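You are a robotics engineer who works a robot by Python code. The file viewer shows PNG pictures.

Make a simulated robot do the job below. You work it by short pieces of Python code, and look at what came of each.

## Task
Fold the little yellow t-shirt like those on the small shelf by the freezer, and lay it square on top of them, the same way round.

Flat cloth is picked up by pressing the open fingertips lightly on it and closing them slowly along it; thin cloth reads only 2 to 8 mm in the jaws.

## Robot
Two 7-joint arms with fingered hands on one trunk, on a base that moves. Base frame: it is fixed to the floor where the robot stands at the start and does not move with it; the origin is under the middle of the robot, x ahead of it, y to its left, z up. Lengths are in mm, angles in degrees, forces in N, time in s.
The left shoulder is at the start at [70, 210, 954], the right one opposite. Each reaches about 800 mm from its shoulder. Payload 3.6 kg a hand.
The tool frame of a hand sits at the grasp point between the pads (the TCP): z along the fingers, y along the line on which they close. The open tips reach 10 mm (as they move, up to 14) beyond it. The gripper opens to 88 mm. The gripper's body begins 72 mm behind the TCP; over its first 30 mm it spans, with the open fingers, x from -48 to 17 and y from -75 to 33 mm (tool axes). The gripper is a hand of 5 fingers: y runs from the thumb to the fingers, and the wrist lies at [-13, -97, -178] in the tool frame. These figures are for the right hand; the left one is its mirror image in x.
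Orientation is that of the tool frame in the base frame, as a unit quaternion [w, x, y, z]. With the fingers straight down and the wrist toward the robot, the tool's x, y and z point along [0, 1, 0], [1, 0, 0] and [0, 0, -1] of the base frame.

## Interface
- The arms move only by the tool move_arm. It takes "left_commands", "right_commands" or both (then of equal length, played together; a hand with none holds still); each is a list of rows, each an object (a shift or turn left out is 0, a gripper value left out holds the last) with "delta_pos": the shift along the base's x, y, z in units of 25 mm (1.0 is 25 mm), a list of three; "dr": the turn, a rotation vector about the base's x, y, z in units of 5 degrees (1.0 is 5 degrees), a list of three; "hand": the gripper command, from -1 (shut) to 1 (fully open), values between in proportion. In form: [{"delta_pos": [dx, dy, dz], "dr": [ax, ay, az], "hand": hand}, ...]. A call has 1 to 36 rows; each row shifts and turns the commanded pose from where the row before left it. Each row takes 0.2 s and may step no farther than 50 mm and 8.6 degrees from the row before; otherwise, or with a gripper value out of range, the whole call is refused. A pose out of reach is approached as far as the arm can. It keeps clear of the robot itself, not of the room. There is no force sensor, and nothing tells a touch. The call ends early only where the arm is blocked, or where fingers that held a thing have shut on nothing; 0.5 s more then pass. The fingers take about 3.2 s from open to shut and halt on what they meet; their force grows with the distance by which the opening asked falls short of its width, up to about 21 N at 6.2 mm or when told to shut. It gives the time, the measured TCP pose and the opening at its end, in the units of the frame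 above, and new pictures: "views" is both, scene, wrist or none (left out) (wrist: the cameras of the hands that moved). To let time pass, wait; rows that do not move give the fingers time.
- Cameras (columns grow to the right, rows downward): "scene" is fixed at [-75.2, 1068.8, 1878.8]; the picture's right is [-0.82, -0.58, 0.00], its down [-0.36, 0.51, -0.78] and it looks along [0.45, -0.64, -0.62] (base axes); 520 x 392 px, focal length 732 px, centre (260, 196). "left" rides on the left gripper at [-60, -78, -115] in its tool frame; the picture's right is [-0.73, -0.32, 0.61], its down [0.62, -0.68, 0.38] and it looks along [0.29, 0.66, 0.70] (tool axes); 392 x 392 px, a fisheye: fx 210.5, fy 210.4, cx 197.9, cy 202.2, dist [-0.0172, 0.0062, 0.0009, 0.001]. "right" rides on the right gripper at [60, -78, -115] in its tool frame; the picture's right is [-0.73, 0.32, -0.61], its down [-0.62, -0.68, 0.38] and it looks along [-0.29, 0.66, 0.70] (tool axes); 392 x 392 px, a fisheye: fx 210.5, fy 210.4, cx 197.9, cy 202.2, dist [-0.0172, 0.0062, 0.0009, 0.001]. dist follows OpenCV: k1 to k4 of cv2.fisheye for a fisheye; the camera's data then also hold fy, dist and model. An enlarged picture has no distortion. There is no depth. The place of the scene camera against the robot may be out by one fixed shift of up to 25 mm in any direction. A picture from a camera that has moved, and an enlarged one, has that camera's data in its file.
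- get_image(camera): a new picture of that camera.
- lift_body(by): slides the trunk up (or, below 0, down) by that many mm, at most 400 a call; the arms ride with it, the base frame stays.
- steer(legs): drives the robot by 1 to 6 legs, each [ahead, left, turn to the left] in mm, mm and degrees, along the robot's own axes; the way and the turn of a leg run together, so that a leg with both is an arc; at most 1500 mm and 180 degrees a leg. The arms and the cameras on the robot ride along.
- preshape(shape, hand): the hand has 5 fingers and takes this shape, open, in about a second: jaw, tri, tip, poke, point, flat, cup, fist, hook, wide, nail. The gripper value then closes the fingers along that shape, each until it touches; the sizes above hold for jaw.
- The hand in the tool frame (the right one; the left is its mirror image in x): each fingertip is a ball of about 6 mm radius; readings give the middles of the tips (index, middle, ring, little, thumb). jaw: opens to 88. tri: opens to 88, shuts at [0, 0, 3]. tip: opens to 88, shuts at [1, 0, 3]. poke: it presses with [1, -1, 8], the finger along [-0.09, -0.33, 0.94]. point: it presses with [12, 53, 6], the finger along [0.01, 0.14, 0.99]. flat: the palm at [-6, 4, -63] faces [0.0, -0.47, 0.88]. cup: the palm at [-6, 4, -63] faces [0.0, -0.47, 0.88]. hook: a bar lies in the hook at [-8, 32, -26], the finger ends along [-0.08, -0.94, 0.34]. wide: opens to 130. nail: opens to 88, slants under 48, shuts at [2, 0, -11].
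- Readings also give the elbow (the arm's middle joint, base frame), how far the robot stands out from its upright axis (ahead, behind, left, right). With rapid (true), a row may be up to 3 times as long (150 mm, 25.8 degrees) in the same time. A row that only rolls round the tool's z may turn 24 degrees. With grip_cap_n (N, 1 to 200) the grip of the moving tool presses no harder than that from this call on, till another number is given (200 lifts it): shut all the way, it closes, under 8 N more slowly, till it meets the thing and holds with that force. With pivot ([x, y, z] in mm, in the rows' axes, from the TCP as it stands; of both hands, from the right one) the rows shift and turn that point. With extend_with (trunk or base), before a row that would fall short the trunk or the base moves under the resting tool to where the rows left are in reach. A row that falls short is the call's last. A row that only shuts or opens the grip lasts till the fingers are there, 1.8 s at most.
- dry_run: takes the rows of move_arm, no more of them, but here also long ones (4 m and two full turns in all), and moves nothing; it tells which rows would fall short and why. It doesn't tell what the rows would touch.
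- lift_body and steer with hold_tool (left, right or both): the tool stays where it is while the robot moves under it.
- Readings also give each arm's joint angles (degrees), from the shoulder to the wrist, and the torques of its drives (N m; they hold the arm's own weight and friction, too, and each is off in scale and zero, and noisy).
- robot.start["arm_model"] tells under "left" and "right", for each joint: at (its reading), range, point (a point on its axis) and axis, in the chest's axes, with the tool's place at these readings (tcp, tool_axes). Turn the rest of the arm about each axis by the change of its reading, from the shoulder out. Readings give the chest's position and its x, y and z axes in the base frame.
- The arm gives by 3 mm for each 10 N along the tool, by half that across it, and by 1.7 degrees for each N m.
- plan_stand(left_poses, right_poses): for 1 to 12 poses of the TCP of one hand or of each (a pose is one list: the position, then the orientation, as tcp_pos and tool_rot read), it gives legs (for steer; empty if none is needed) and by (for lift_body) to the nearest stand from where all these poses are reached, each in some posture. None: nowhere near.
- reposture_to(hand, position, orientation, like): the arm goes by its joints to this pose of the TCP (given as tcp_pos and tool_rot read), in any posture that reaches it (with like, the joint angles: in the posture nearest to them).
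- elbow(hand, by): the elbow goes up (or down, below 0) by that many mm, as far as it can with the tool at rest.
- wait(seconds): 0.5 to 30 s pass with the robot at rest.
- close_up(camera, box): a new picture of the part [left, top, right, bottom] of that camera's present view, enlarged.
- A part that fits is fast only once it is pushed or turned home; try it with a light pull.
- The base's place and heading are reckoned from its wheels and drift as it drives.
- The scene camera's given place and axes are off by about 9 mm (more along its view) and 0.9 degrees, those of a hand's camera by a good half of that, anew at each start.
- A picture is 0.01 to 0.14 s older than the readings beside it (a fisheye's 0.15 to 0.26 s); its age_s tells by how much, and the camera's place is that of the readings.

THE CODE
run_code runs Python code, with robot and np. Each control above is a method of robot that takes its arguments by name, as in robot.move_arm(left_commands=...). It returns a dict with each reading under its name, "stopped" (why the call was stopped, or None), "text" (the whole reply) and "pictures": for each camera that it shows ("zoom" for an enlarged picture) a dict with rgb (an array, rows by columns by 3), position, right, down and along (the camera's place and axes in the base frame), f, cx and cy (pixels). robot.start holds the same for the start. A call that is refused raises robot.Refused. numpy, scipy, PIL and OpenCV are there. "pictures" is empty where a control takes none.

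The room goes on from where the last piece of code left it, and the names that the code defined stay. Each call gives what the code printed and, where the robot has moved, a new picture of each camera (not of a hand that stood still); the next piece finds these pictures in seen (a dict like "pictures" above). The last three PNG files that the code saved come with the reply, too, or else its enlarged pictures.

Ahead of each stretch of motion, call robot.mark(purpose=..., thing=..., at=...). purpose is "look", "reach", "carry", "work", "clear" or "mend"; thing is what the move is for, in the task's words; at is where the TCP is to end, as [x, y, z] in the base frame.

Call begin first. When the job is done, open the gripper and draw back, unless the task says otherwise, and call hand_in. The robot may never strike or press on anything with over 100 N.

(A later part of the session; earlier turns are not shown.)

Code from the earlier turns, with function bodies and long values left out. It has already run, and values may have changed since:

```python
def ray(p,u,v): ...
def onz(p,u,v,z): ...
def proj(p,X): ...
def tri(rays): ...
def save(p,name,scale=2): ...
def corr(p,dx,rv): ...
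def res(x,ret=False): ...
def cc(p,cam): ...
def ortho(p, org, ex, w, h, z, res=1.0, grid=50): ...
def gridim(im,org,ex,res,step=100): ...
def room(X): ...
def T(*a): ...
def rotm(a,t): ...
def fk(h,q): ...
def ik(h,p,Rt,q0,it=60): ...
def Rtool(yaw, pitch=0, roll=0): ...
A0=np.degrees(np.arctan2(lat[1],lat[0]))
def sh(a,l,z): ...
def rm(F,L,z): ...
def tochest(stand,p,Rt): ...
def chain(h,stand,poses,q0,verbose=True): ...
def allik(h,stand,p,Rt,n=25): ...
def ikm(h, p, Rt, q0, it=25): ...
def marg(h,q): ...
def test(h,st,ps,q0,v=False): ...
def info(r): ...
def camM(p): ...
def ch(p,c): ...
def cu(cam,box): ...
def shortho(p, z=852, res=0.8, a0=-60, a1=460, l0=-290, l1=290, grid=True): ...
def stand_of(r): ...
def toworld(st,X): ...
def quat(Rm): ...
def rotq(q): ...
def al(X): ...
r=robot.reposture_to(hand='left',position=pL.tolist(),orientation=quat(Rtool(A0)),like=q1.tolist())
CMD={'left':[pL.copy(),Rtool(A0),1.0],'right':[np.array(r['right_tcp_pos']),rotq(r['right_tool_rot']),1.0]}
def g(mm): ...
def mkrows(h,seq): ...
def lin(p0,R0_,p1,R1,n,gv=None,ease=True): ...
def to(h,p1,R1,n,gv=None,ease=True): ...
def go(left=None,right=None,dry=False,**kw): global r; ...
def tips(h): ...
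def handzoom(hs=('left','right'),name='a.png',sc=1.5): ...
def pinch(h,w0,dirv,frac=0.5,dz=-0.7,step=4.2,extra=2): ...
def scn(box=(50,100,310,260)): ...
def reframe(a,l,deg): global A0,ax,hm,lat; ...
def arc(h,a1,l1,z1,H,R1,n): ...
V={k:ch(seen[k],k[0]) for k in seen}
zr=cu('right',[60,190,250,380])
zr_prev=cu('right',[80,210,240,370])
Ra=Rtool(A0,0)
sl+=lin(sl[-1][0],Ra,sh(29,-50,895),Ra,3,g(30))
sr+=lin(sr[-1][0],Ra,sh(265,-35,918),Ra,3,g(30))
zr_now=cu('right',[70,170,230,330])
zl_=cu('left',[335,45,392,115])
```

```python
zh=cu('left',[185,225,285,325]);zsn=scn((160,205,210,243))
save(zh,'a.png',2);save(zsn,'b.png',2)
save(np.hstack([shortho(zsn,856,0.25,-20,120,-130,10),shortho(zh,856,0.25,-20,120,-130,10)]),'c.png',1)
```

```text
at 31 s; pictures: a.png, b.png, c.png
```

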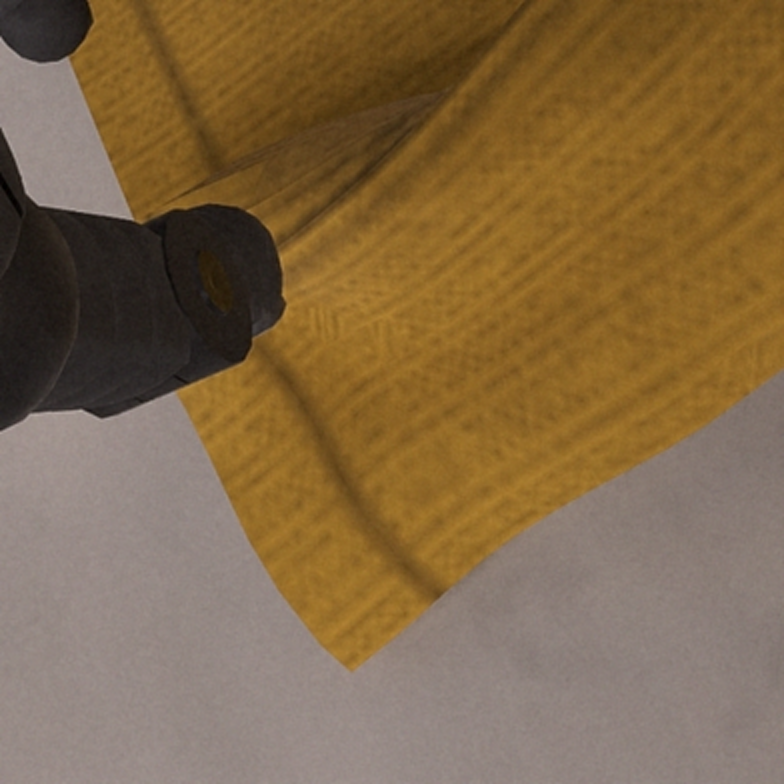

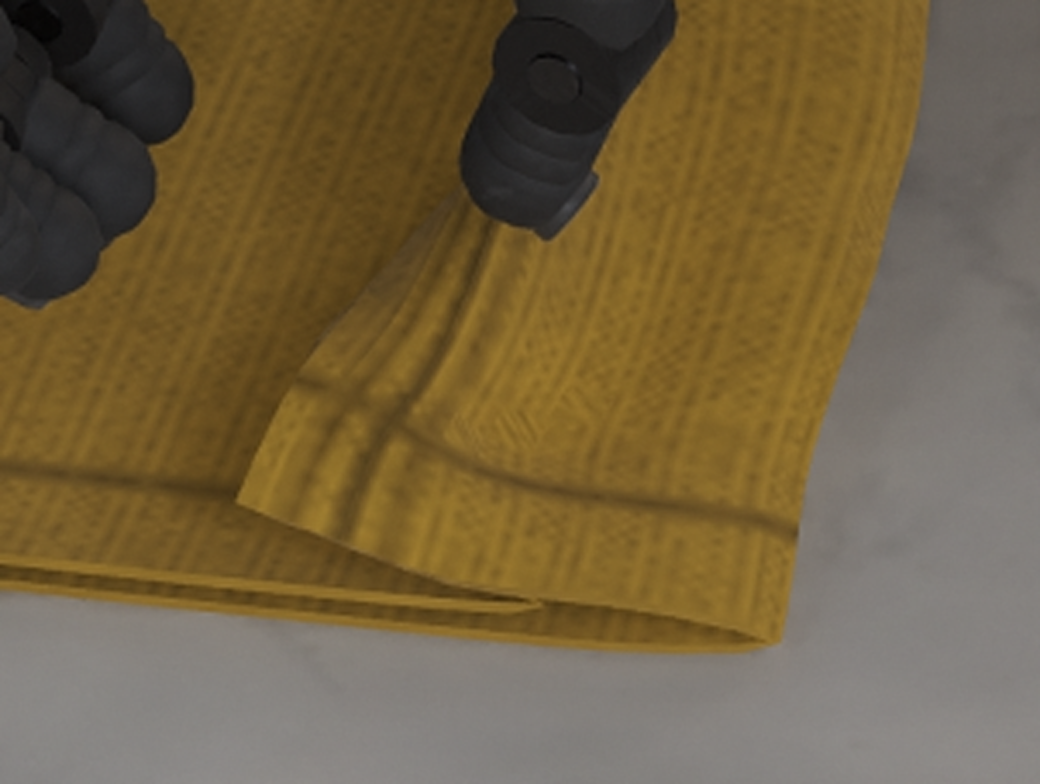

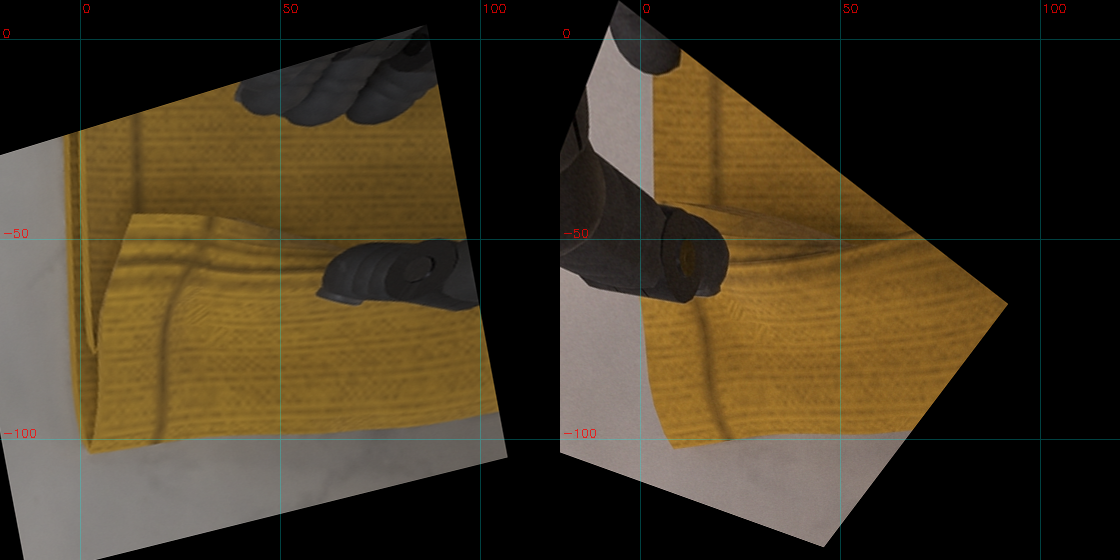

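```python
def thumbpose(a,l,zc,w,dzf,yaw=None):
    # pose that puts the thumb tip's centre at (a,l,zc), finger tips dzf higher
    pitch=np.degrees(np.arcsin(np.clip((dzf+0.7)/(w+12),-0.4,0.4)))
    Rm=Rtool(A0 if yaw is None else yaw,pitch)
    tz=3-2*max(0,(w-50)/38)
    return (sh(a,l,zc)-Rm@np.array([0,-(w/2+6),tz]),Rm,g(w))
# right: down onto the fold, then spread
pa=thumbpose(283,-82,885,5,5);pb=thumbpose(283,-82,858.8,5,5)
sr=to('right',pa[0],pa[1],5,g(5))+lin(pa[0],pa[1],pb[0],pb[1],4,g(5))
for w in np.linspace(5,88,16)[1:]:sr.append(thumbpose(283,-82,858.8,w,5))
sr+=[sr[-1]]
# left: down astride the ridge, pinch, draw in
Ra=Rtool(A0)
sl=to('left',sh(27,-51,865),Ra,6,g(30))
for w in(25,20,15,10,5,0,0,0):sl.append((sh(27,-51,865),Ra,g(w)))
sl+=lin(sh(27,-51,865),Ra,sh(27,-37,867),Ra,4,g(0))
sl+=[sl[-1]]*(len(sr)-len(sl))
robot.mark(purpose='mend',thing='spread the near sleeve, tighten the fold at the hem',at=sr[-1][0].round().tolist())
go(sl,sr,views='wrist')
handzoom();save(cu('scene',[140,170,240,245]),'c.png',1.5)
```

```text
t 36.2 stopped None base [283.2, -84.3, 24.5] chest [285.5, -82.2, 1083.1]
  left [767.9 238.1 866.9] gap 0.0 q [110, 28, -124, 102, 62, -55, 88] elb [ 562.  139. 1167.]
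  right [880.1   7.2 863.5] gap 81.4 q [108, 42, -123, 106, -126, 53, -98] elb [ 528. -591. 1146.]
   left al [ 26.3 -36.5 866.9] err [-0.7  0.5 -0.1] rot err [-0.1 -0.2 -0. ]
     tips [[-5.8, 3.9, 3.7], [6.9, 4.5, 4.7], [23.0, -0.5, 0.3], [35.5, 0.1, -10.1], [-1.4, -8.2, 2.7]] tau [14.29, -0.63, 4.55, -2.01, -0.36, 0.02, -0.02]
   right al [283.  -32.5 863.5] err [ 0.  -0.4  0.9] rot err [ 0.   0.  -0.1]
     tips [[5.3, 48.4, 2.1], [-10.4, 49.1, 2.6], [-23.1, 50.3, -0.4], [-36.4, 48.5, -15.8], [0.3, -49.2, 0.9]] tau [12.09, -1.71, 4.72, -1.43, -0.39, 0.02, -0.16]
at 38 s; pictures: scene, right, left, a.png, c.png
```

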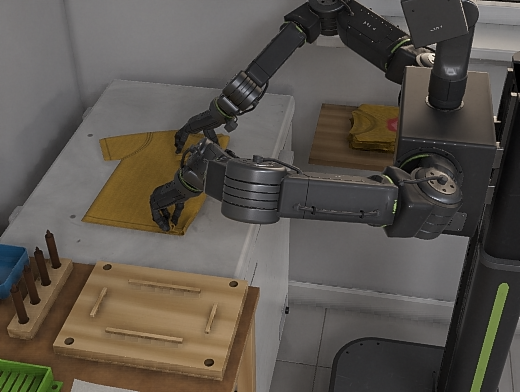

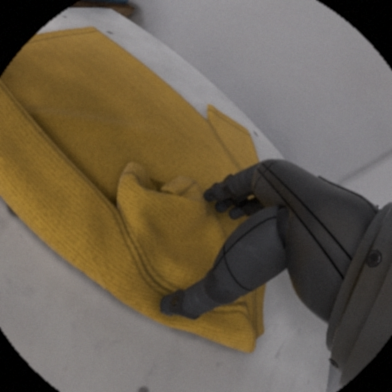

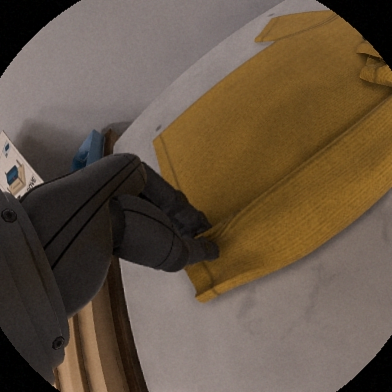

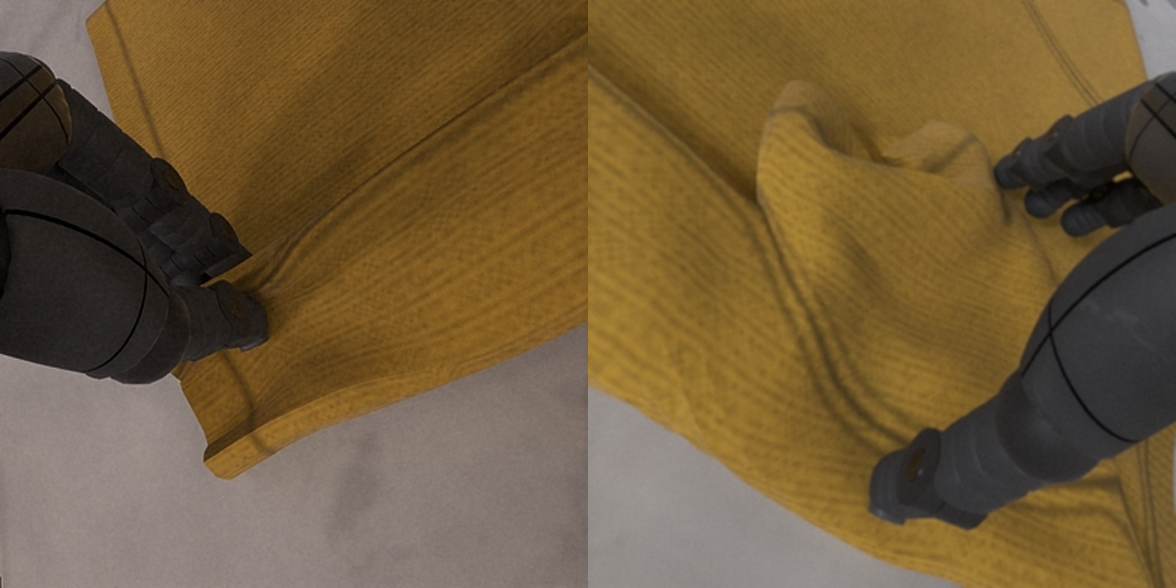

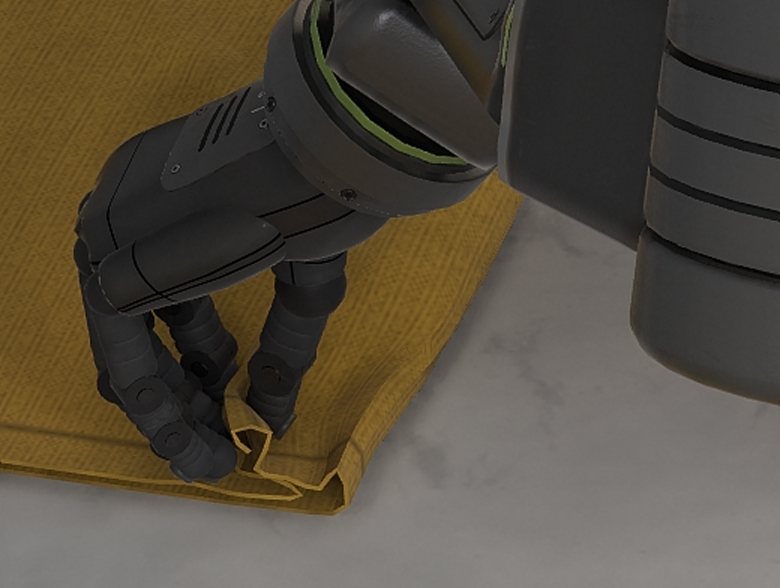

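```python
V={k:ch(seen[k],k[0]) for k in seen}
save(np.hstack([shortho(scn(),853,0.7,-40,440,-150,270),shortho(V['right'],856,0.7,-40,440,-150,270)]),'a.png',1)
save(cu('right',[100,135,240,275]),'b.png',2)
save(cu('left',[335,25,392,105]),'c.png',2)
print(tips('right').round(1))
```

```text
[[277.8  15.9 864.1]
 [293.5  16.6 863.7]
 [306.2  17.6 866.7]
 [319.5  15.  882. ]
 [282.6 -81.6 859.8]]
at 41 s; pictures: a.png, b.png, c.png
```

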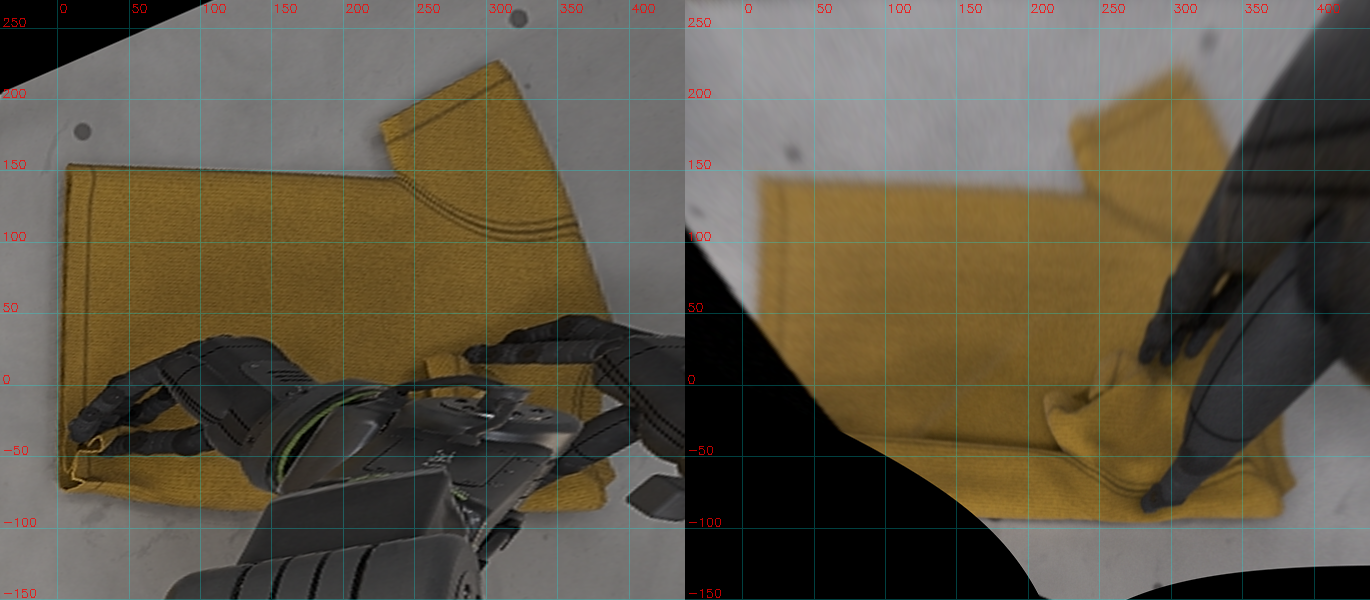

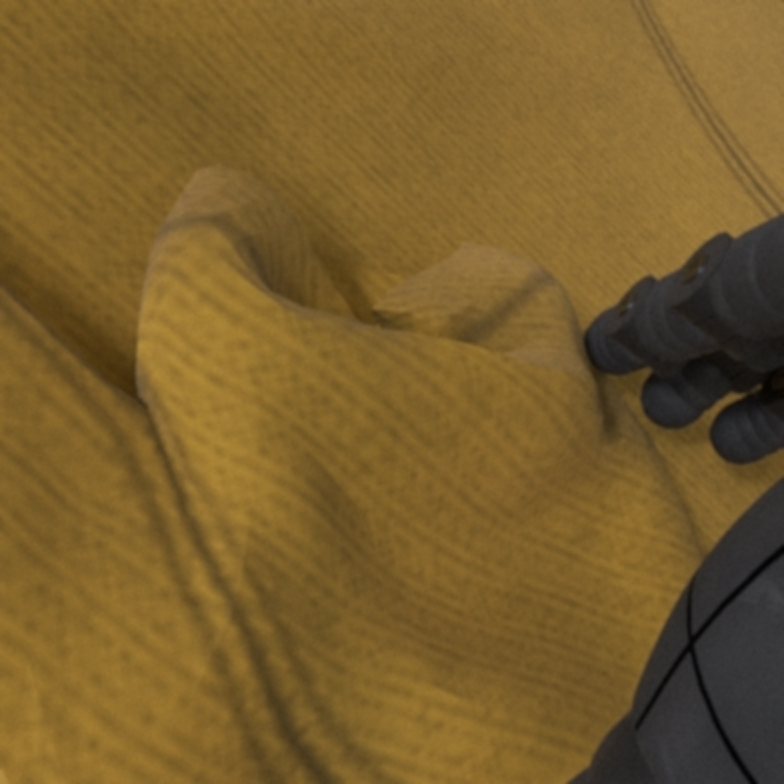

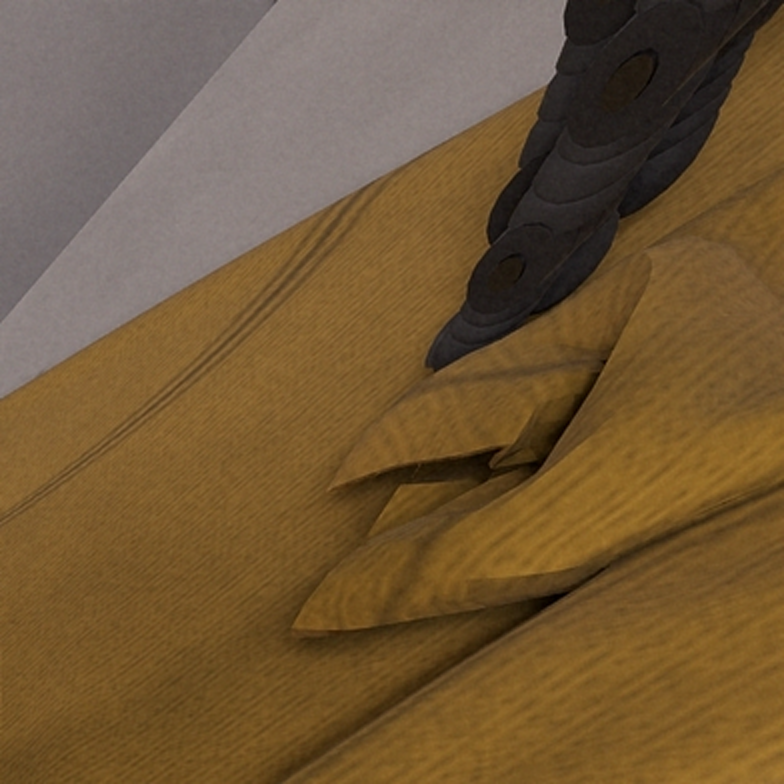

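```python
zb=cu('right',[100,135,240,275]);zc_=cu('left',[335,25,392,105]);zs2=scn((175,130,215,160))
save(zs2,'a.png',1.5)
for nm,a,b in(('tip?',(465,245),(330,488)),('tip?2',(378,315),(330,488)),('bot',(205,168),(295,632)),('pit',(148,403),(560,595)),('st',(545,272),(432,385)),('hump',(595,400),(650,250))):
    X,e=tri([ray(zb,a[0]/2,a[1]/2),ray(zc_,b[0]/2,b[1]/2)]);print(nm,al(X).round(1),np.round(e,1))
save(shortho(zb,862,0.25,190,340,-70,60),'b.png',1)
```

```text
tip? [248.9  11.6 861.8] [1.9 1.9]
tip?2 [ 2.433e+02 -3.000e-01  8.611e+02] [10.6 10.6]
bot [212.2 -15.7 863.9] [0.6 0.6]
pit [226.  -46.5 860.5] [1.8 1.8]
st [259.6   6.  871.7] [0.5 0.5]
hump [275.2  -9.8 874.1] [1.7 1.7]
at 44 s; pictures: a.png, b.png
```

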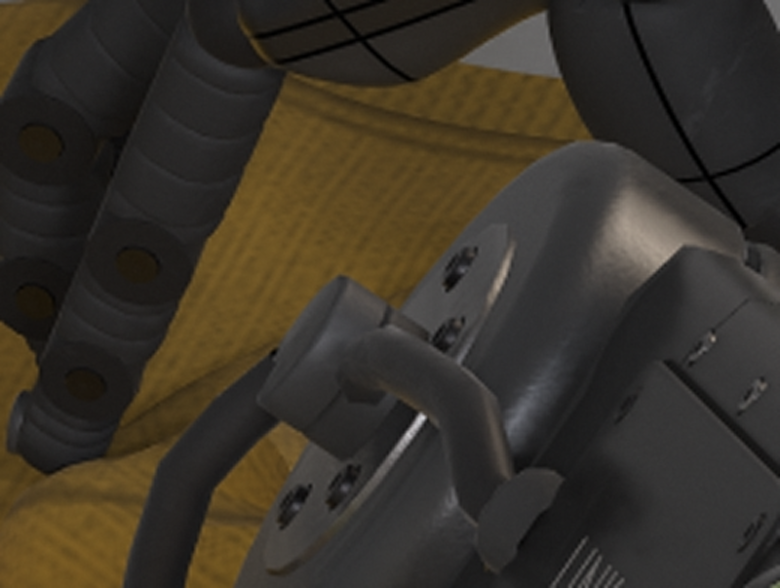

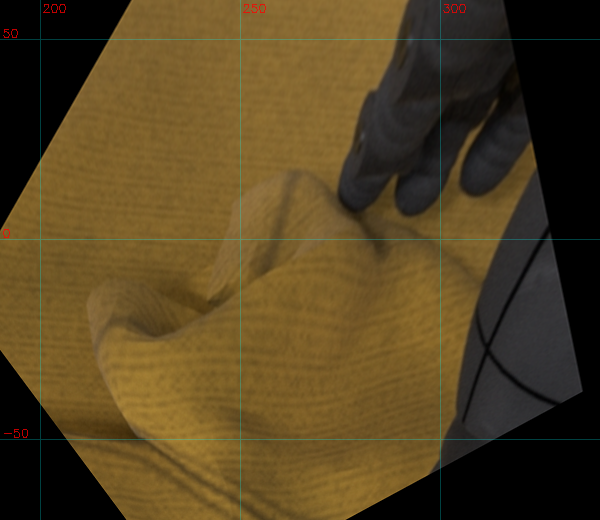

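```python
Ra=Rtool(A0)
sl=to('left',sh(27,-12,871),Ra,5,g(22),ease=False);sl+=lin(sl[-1][0],Ra,sh(27,25,905),Ra,4,g(22))
p0,R0_,_=CMD['right']
sr=lin(p0,R0_,p0+[0,0,30],R0_,3,None,ease=False);sr+=lin(sr[-1][0],R0_,sh(268,18,905),Rtool(A0,-10),6,g(30))
sl+=[sl[-1]]*2;sr+=[sr[-1]]*2
robot.mark(purpose='mend',thing='cuff of the near sleeve',at=sr[-1][0].round().tolist())
go(sl,sr,views='wrist')
zb2=cu('right',[100,190,230,320]);save(zb2,'a.png',2)
zc2=cu('left',[312,60,392,160]);save(zc2,'b.png',2)
save(cu('scene',[130,120,250,245]),'c.png',2)
```

```text
t 46.3 stopped None base [283.2, -84.3, 24.5] chest [286.3, -81.8, 1084.4]
  left [824.  264.3 904.7] gap 23.1 q [110, 24, -121, 86, 74, -53, 72] elb [ 571.  116. 1172.]
  right [919.4  42.3 904.9] gap 28.7 q [109, 30, -118, 80, -92, 57, -127] elb [ 559. -536. 1161.]
   left al [ 26.3  25.4 904.7] err [-0.7  0.4 -0.3] rot err [-0.1 -0.2 -0. ]
     tips [[-5.6, 16.6, 3.6], [8.9, 17.2, 2.4], [22.4, 16.9, -0.1], [36.3, 18.1, -10.2], [0.7, -18.5, 1.5]] tau [16.24, -0.59, 4.7, -2.24, -0.42, 0.14, 0.07]
   right al [267.8  18.  904.9] err [-0.2 -0.  -0.1] rot err [-0.  -0.1 -0.1]
     tips [[4.8, 18.9, 2.4], [-8.9, 20.5, 4.2], [-23.1, 21.6, -0.2], [-36.4, 22.4, -10.2], [-0.3, -20.3, 2.6]] tau [14.82, -1.38, 4.88, -1.92, -0.39, -0.25, -0.02]
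at 46 s; pictures: scene, right, left, a.png, b.png, c.png
```

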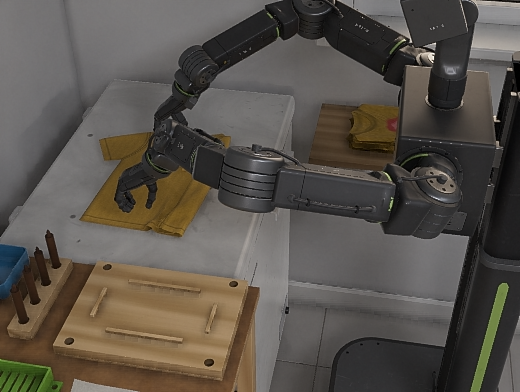

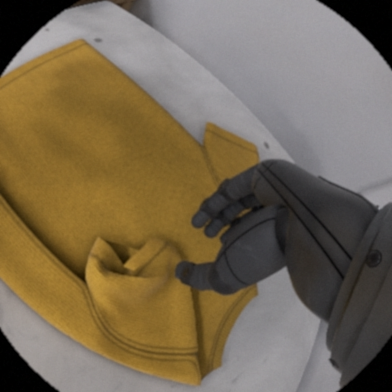

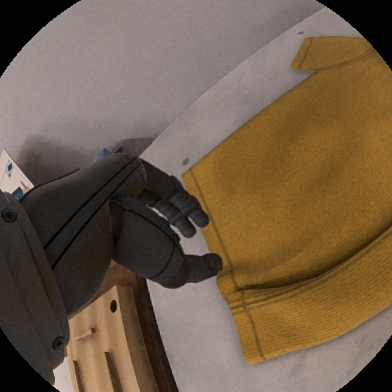

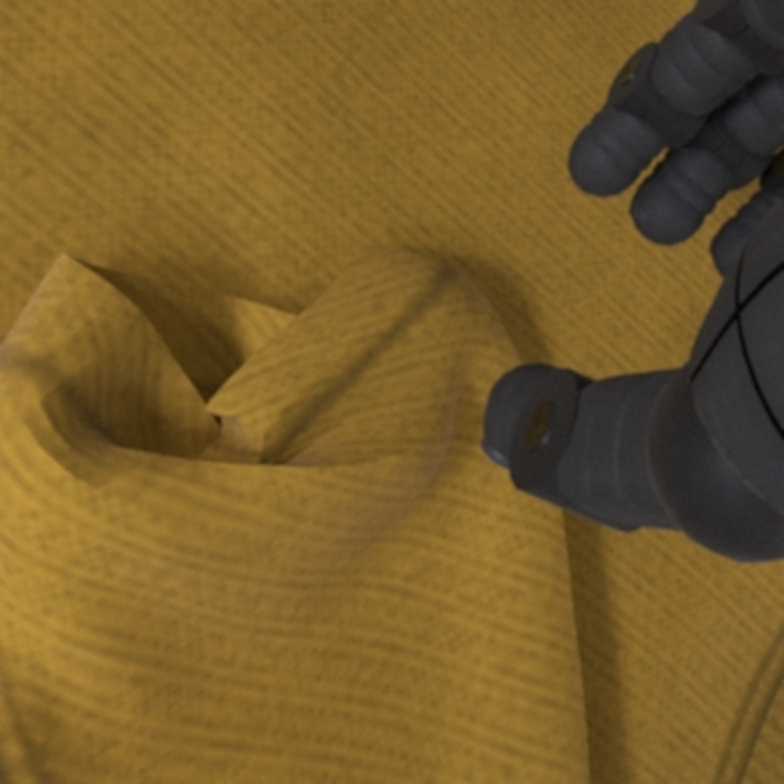

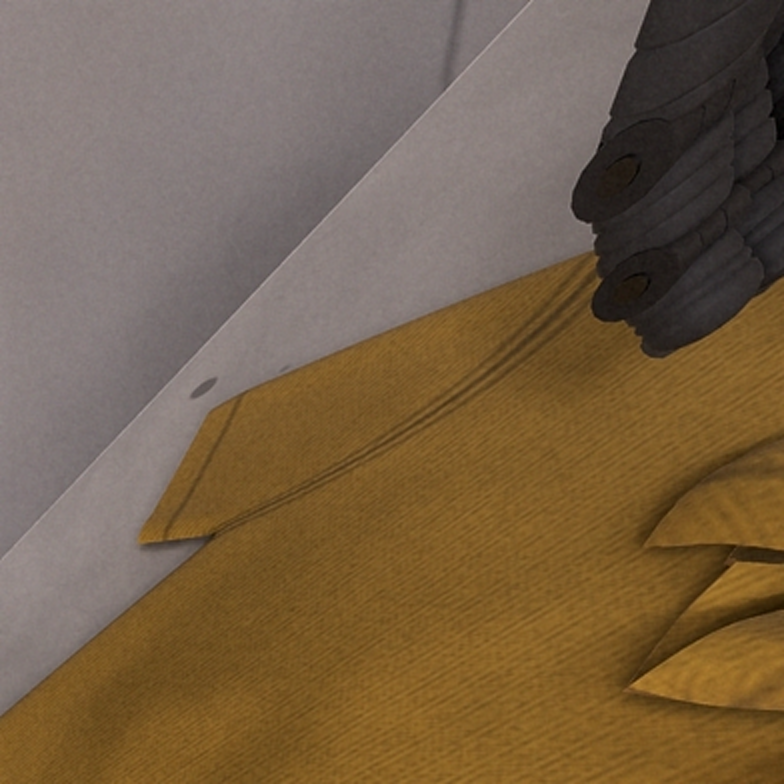

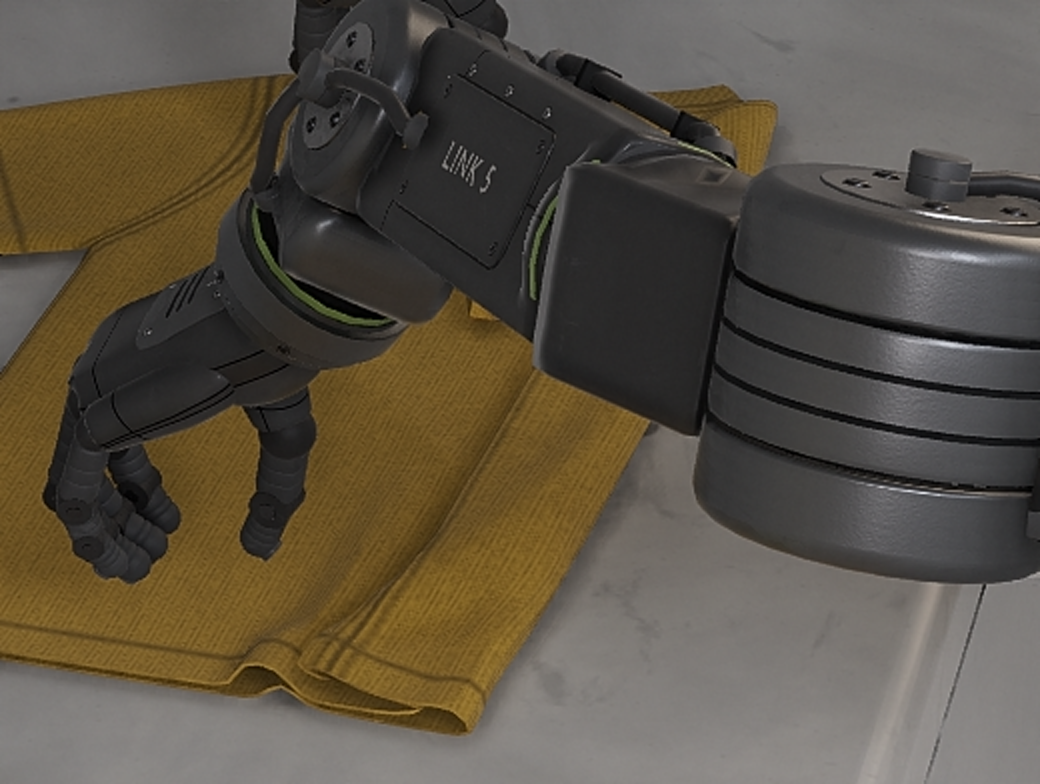

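```python
V={k:ch(seen[k],k[0]) for k in seen}
save(np.hstack([shortho(scn(),853,0.7,-40,440,-150,270),shortho(V['right'],854,0.7,-40,440,-150,270)]),'a.png',1)
for nm,a,b in(('tip',(395,248),(645,547)),('bot',(67,255),(625,690)),('low',(228,296),(728,562)),('st',(450,265),(690,490))):
    X,e=tri([ray(zb2,a[0]/2,a[1]/2),ray(zc2,b[0]/2,b[1]/2)]);print(nm,al(X).round(1),np.round(e,1))
save(shortho(zb2,862,0.25,190,340,-70,60),'b.png',1)
save(cu('left',[350,85,392,135]),'c.png',1.5)
```

```text
tip [254.6  16.3 857.7] [0.2 0.2]
bot [212.2 -13.8 864.3] [1.1 1.1]
low [232.   -7.7 878.2] [2.4 2.4]
st [262.4  17.9 865.5] [0.9 0.9]
at 46 s; pictures: a.png, b.png, c.png
```

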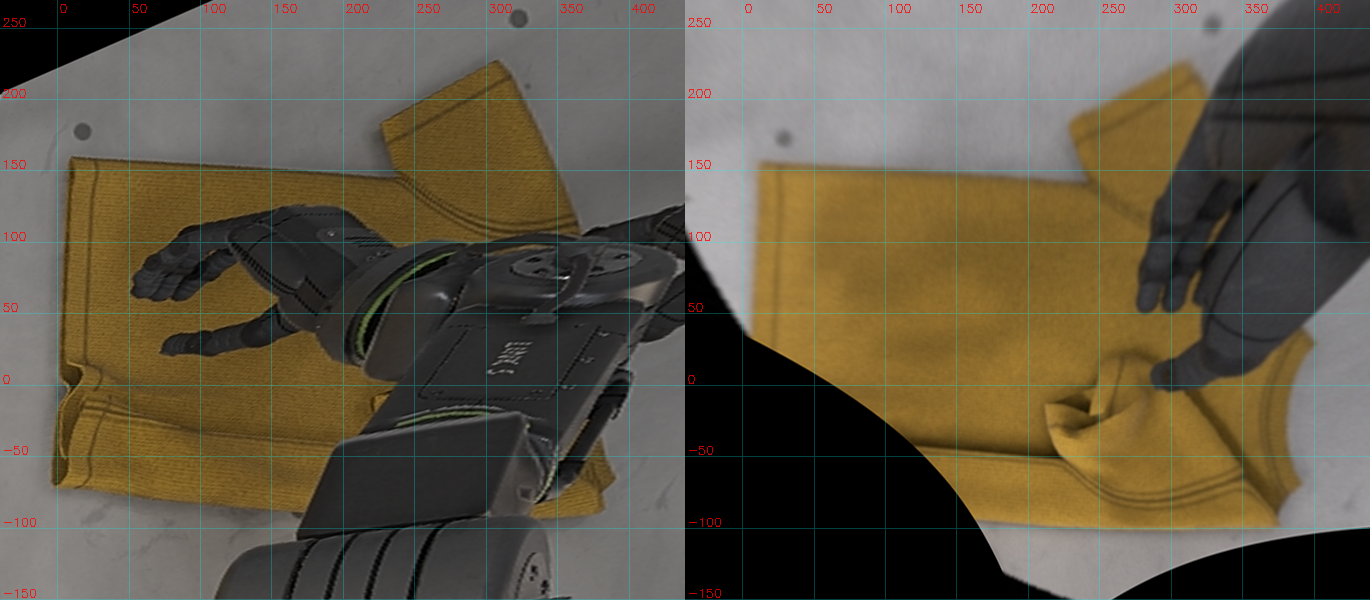

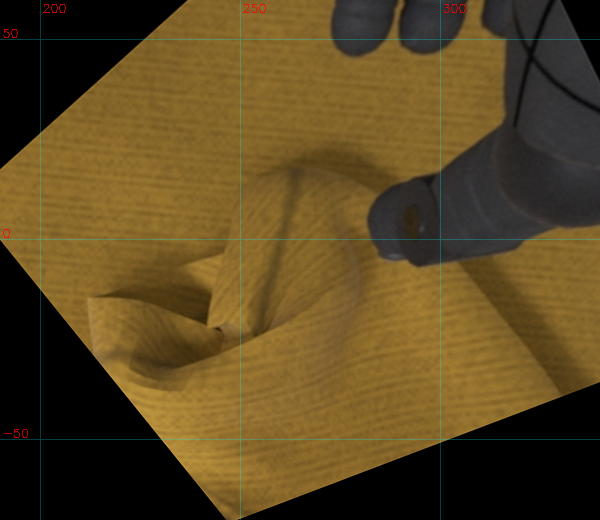

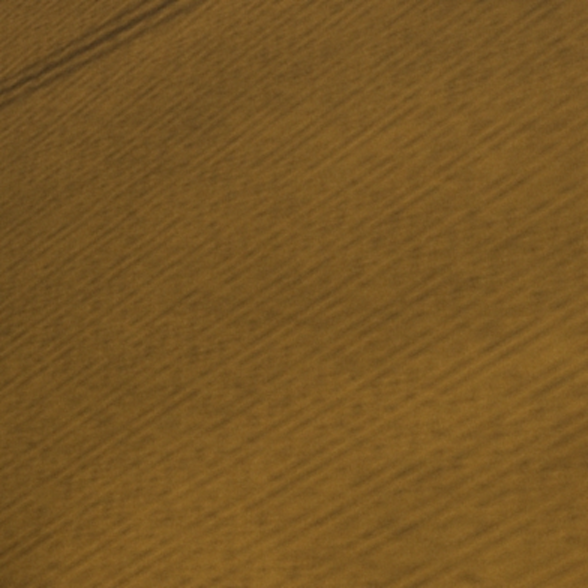

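```python
Rb=Rtool(A0,-10)
sr=to('right',sh(260,10,868.5),Rb,5,g(26))
for k,w in enumerate((21,16,11,6,0,0,0)):sr.append((sh(260,10+min(5,k+1),868.5),Rb,g(w)))
sr+=lin(sr[-1][0],Rb,sh(268,16,900),Rb,4,None,ease=False);sr+=lin(sr[-1][0],Rb,sh(282,29,888),Rtool(A0,-20),4)
go(None,sr,views='wrist')
handzoom(('right',));save(cu('left',[322,70,392,170]),'b.png',2)
```

```text
t 51.5 stopped None base [283.2, -84.3, 24.5] chest [286.4, -81.6, 1084.4]
  left [823.9 264.3 904.5] gap 23.1 q [110, 24, -121, 86, 74, -53, 73] elb [ 571.  116. 1172.]
  right [935.2  34.8 888.2] gap 4.8 q [103, 25, -114, 64, -82, 65, -143] elb [ 576. -511. 1137.]
   right al [281.3  29.1 888.2] err [-0.7  0.1  0.2] rot err [-0.1 -0.2 -0.1]
     tips [[7.9, 11.6, 2.3], [-8.9, 6.0, 1.9], [-23.2, 3.6, 0.2], [-35.6, 4.6, -10.2], [2.8, 1.6, -1.1]] tau [15.47, -0.17, 4.27, -1.46, -0.28, -0.2, -0.06]
at 52 s; pictures: scene, right, a.png, b.png
```

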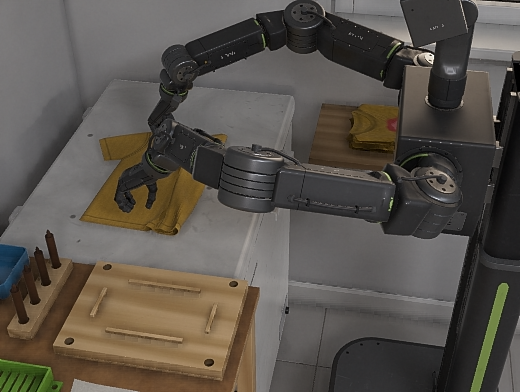

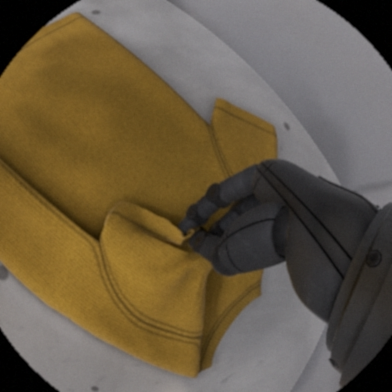

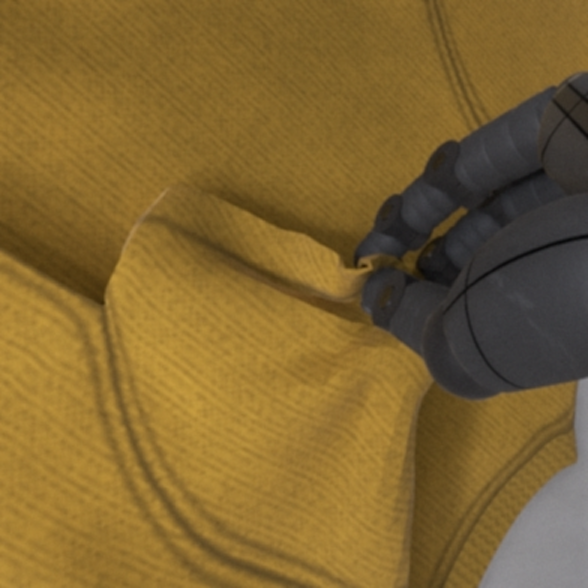

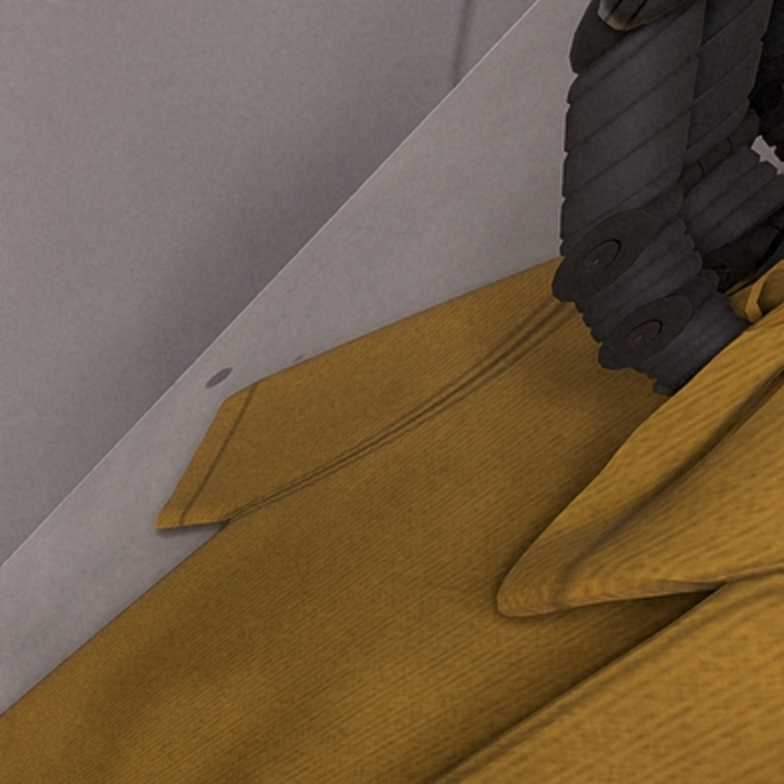

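```python
robot.mark(purpose='clear',thing='near sleeve',at=sh(285,75,915).round().tolist())
sr=to('right',sh(283,27,876),Rtool(A0,-15),2,None,ease=False)
sr+=lin(sr[-1][0],Rtool(A0,-15),sh(285,45,880),Rtool(A0,-5),4,g(24),ease=False)
sr+=lin(sr[-1][0],Rtool(A0,-5),sh(290,85,920),Rtool(A0,0),4,g(24))
go(None,sr,views='wrist')
V={k:ch(seen[k],k[0]) for k in ('left','right')} if False else None
pr=ch(r['pictures']['right'],'r')
save(np.hstack([shortho(scn(),853,0.7,-40,440,-150,270),shortho(pr,854,0.7,-40,440,-150,270)]),'a.png',1)
save(cu('right',[70,210,220,360]),'b.png',2)
```

```text
t 54.9 stopped None base [283.2, -84.3, 24.5] chest [286.4, -81.8, 1084.8]
  left [824.4 264.1 904.7] gap 23.1 q [110, 24, -121, 86, 74, -53, 73] elb [ 571.  116. 1172.]
  right [989.5  50.7 920. ] gap 24.1 q [106, 27, -117, 68, -96, 49, -133] elb [ 569. -522. 1151.]
   right al [289.9  85.  920. ] err [-0.1  0.   0. ] rot err [-0.1 -0.2 -0. ]
     tips [[5.8, 17.6, 2.8], [-9.0, 17.1, 2.5], [-23.4, 18.1, -0.1], [-36.3, 19.9, -10.8], [-0.4, -18.6, 2.7]] tau [16.2, -0.64, 4.66, -2.34, -0.39, -0.39, -0.13]
at 55 s; pictures: scene, right, a.png, b.png
```

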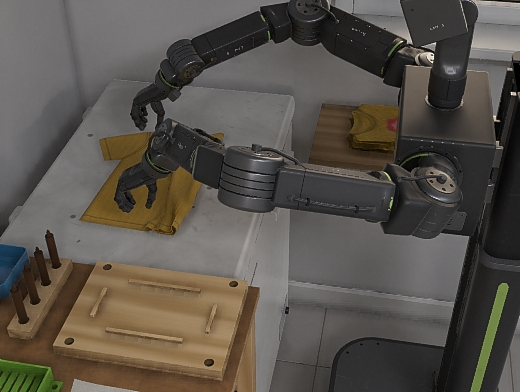

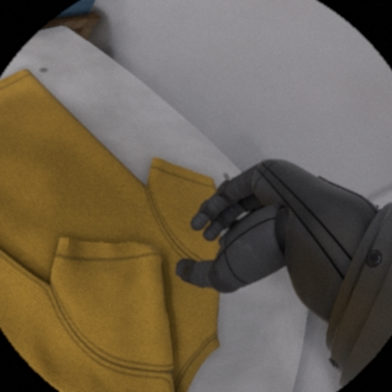

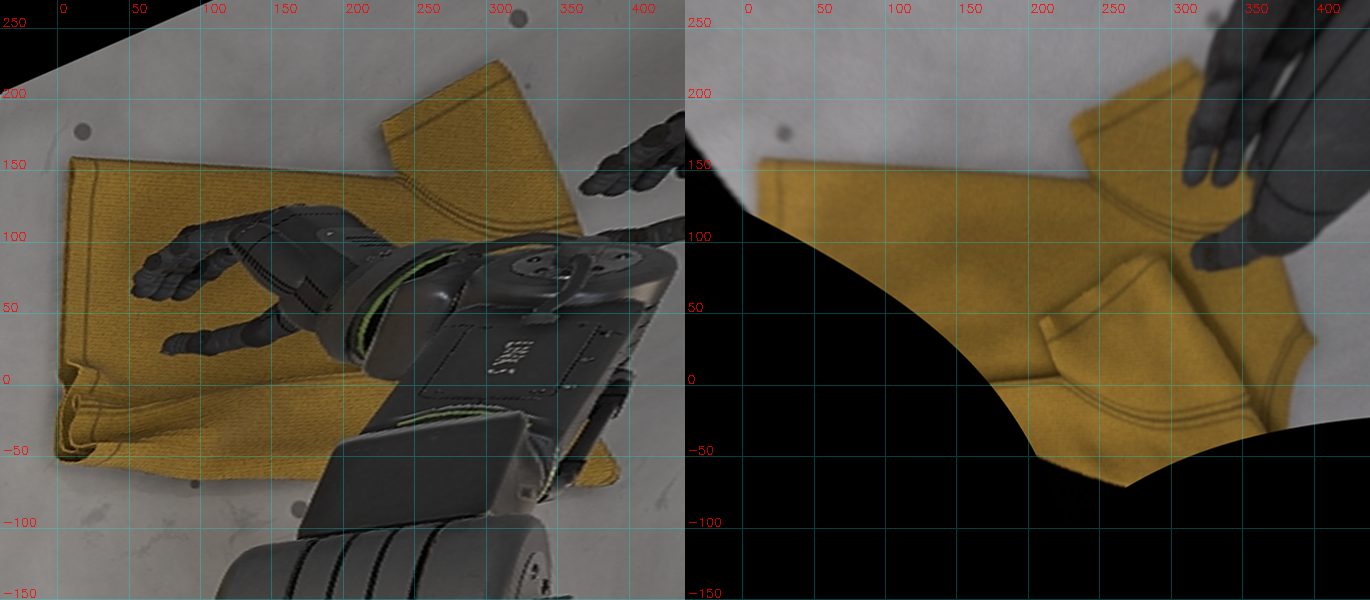

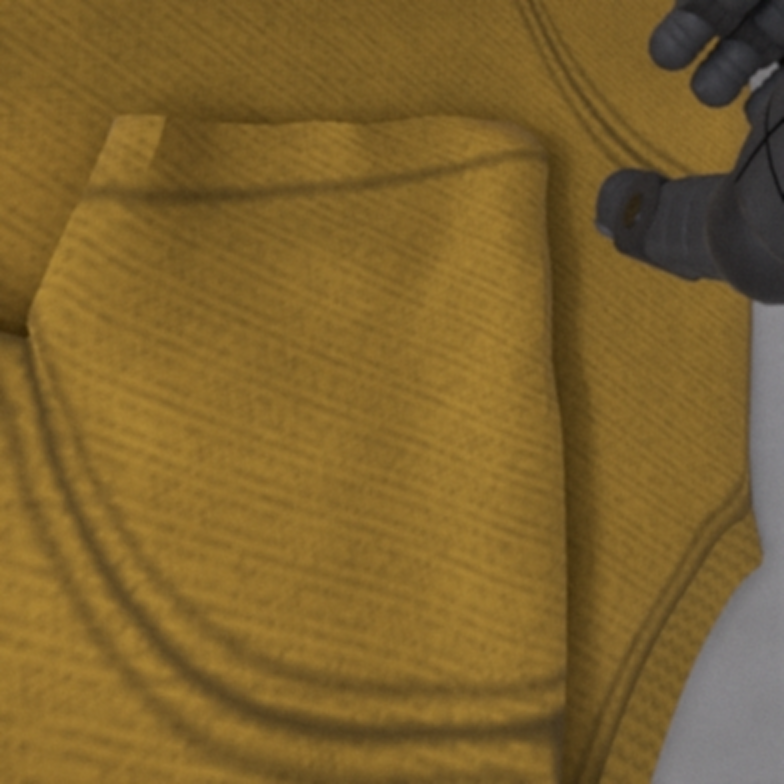

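```python
robot.mark(purpose='mend',thing='ease the near fold back out to 85 mm',at=sh(352,-3,885).round().tolist())
go(to('left',sh(45,3,890),Rtool(A0,-2),6,g(36)),to('right',sh(350,-3,890),Rtool(A0,-2),6,g(38)),views='wrist')
pr=ch(r['pictures']['right'],'r');pl=ch(r['pictures']['left'],'l')
save(np.hstack([shortho(pl,855,0.55,-40,260,-150,200),shortho(pr,855,0.55,140,440,-150,200)]),'a.png',1)
save(cu('scene',[130,120,250,245]),'c.png',2)
```

```text
t 56.6 stopped None base [283.2, -84.3, 24.5] chest [286.3, -82.2, 1083.4]
  left [812.3 239.  889.4] gap 36.4 q [110, 22, -120, 89, 73, -55, 76] elb [ 574.  109. 1168.]
  right [935.4 -40.6 890.5] gap 36.6 q [112, 45, -124, 95, -106, 49, -122] elb [ 512. -607. 1157.]
   left al [ 44.3   4.1 889.4] err [-0.7  1.1 -0.6] rot err [-0.1 -0.  -0. ]
     tips [[-4.9, 23.9, 2.3], [8.7, 23.9, 3.0], [23.1, 24.4, 0.2], [36.3, 26.0, -10.6], [0.0, -25.2, 1.8]] tau [15.88, -0.21, 5.13, -2.26, -0.36, 0.13, 0.04]
   right al [349.7  -2.6 890.5] err [-0.3  0.4  0.5] rot err [-0.1 -0.3 -0.1]
     tips [[5.1, 25.1, 3.5], [-9.2, 25.6, 3.1], [-22.9, 25.5, 0.3], [-35.7, 26.8, -11.0], [0.1, -26.2, 3.1]] tau [13.63, -1.98, 5.31, -1.02, -0.33, -0.15, -0.08]
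at 57 s; pictures: scene, right, left, a.png, c.png
```

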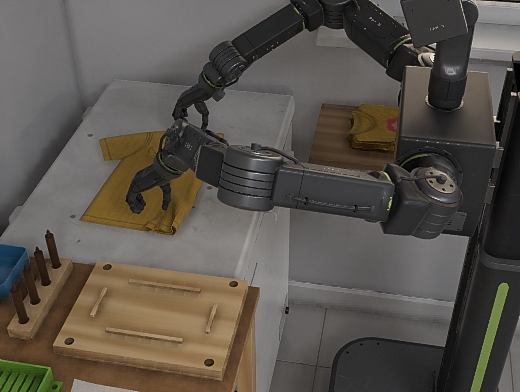

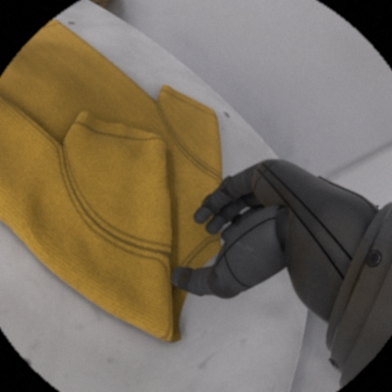

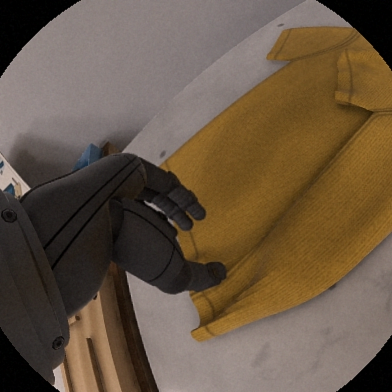

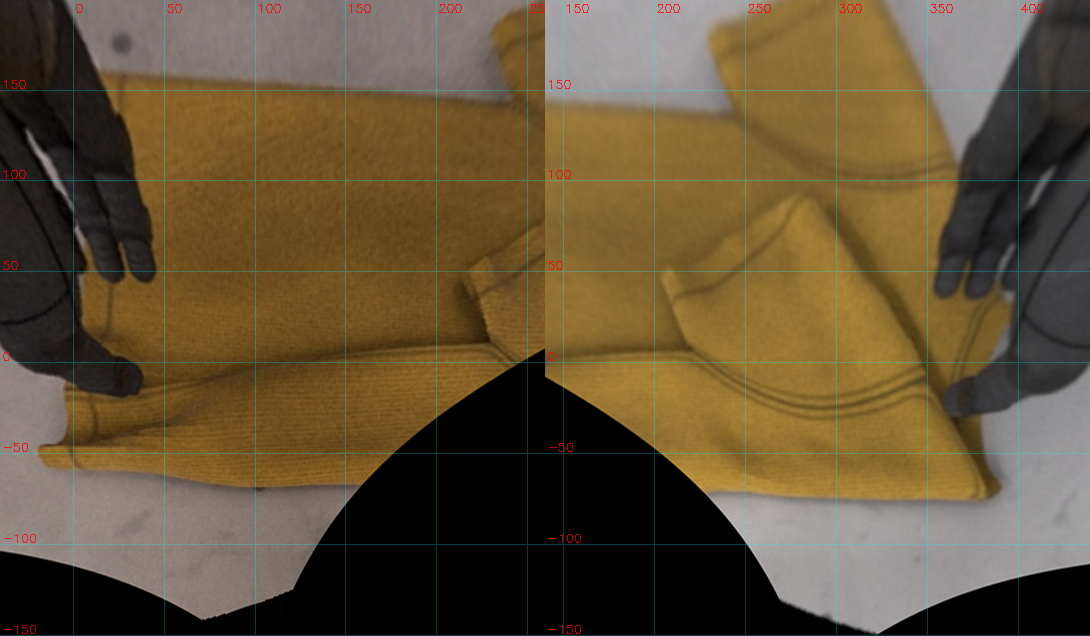

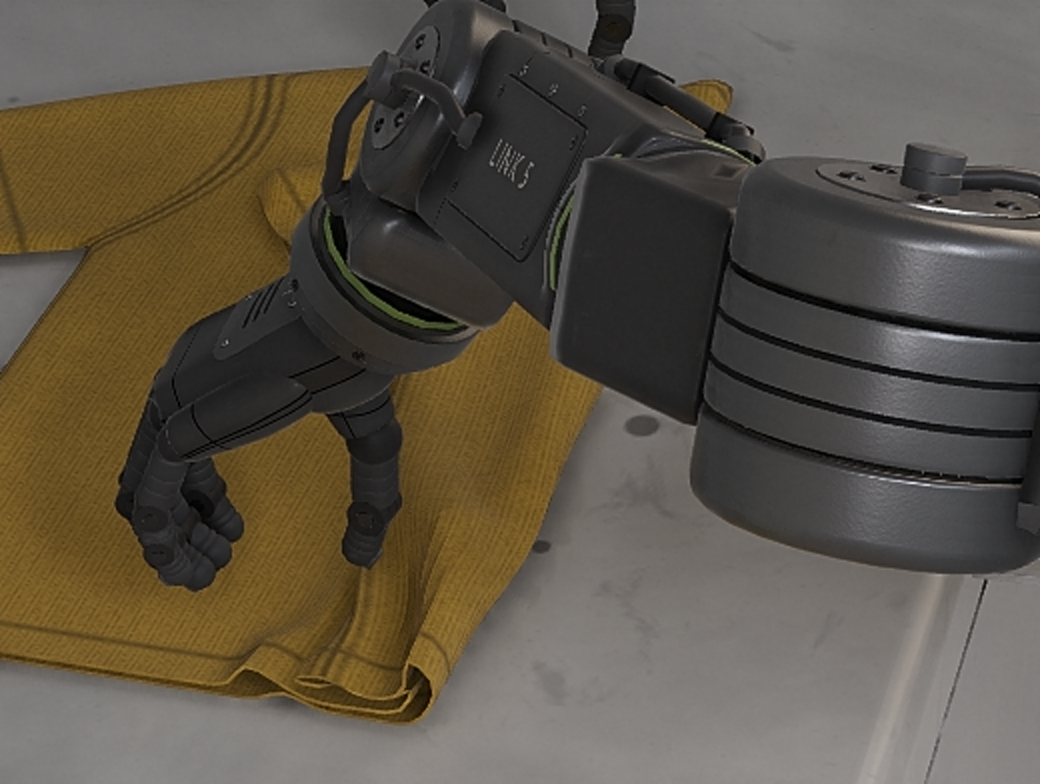

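```python
def fingerpose(a,l,zc,w,dzt,yaw=None):
    # pose that puts the finger tips' centres at (a,l,zc), thumb tip dzt higher
    pitch=-np.degrees(np.arcsin(np.clip((dzt-0.5)/(w+12),-0.4,0.4)))
    Rm=Rtool(A0 if yaw is None else yaw,pitch)
    tz=3.5-1*max(0,(w-50)/38)
    return (sh(a,l,zc)-Rm@np.array([0,(w/2+6),tz]),Rm,g(w))
def spread(h,a,lf,w0,w1,n):
    pa=fingerpose(a,lf,880,w0,2);pb=fingerpose(a,lf,856.6,w0,2)
    s=to(h,pa[0],pa[1],4,g(w0))+lin(pa[0],pa[1],pb[0],pb[1],3,g(w0))+[pb]
    ws=np.linspace(w0,w1,n+1)
    for k in range(1,n+1):
        p=fingerpose(a,lf,856.6,ws[k],2);s.append((p[0],p[1],g(ws[k-1])))
    return s+[(s[-1][0],s[-1][1],g(w1))]*3
sl=spread('left',140,30,37,77,11);sr=spread('right',341,26.5,41,87,11)
go(sl,sr,views='wrist')
pr=ch(r['pictures']['right'],'r');pl=ch(r['pictures']['left'],'l')
save(np.hstack([shortho(pl,855,0.55,-40,260,-150,200),shortho(pr,855,0.55,140,440,-150,200)]),'a.png',1)
save(shortho(scn(),853,0.7,-40,440,-150,270),'b.png',1)
save(cu('scene',[130,120,250,245]),'c.png',2)
```

```text
t 66.0 stopped None base [283.2, -84.3, 24.5] chest [285.4, -83.0, 1084.4]
  left [835.8 144.6 862.2] gap 57.0 q [103, 9, -116, 83, 68, -60, 86] elb [ 594.   38. 1141.]
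  right [913.3 -41.4 861.5] gap 76.3 q [110, 47, -125, 101, -116, 48, -113] elb [ 509. -613. 1145.]
   left al [139.8 -14.5 862.2] err [-0.2 -0.1  2.1] rot err [ 0.   0.2 -0. ]
     tips [[-4.7, 33.4, 3.4], [8.8, 34.2, 2.8], [22.8, 27.9, -0.3], [35.8, 29.7, -10.4], [0.3, -34.1, 2.6]] tau [13.83, 0.63, 3.28, -1.22, -0.08, -0.03, 0.02]
   right al [341.1 -23.  861.5] err [ 0.1 -0.   1.6] rot err [ 0.1 -0.1 -0.1]
     tips [[5.3, 48.1, 3.1], [-8.4, 49.9, 2.9], [-23.9, 49.3, 0.4], [-35.9, 48.3, -16.2], [0.3, -45.8, 0.9]] tau [11.1, -2.22, 4.22, -0.82, -0.18, -0.08, -0.11]
at 67 s; pictures: scene, right, left, a.png, b.png, c.png
```

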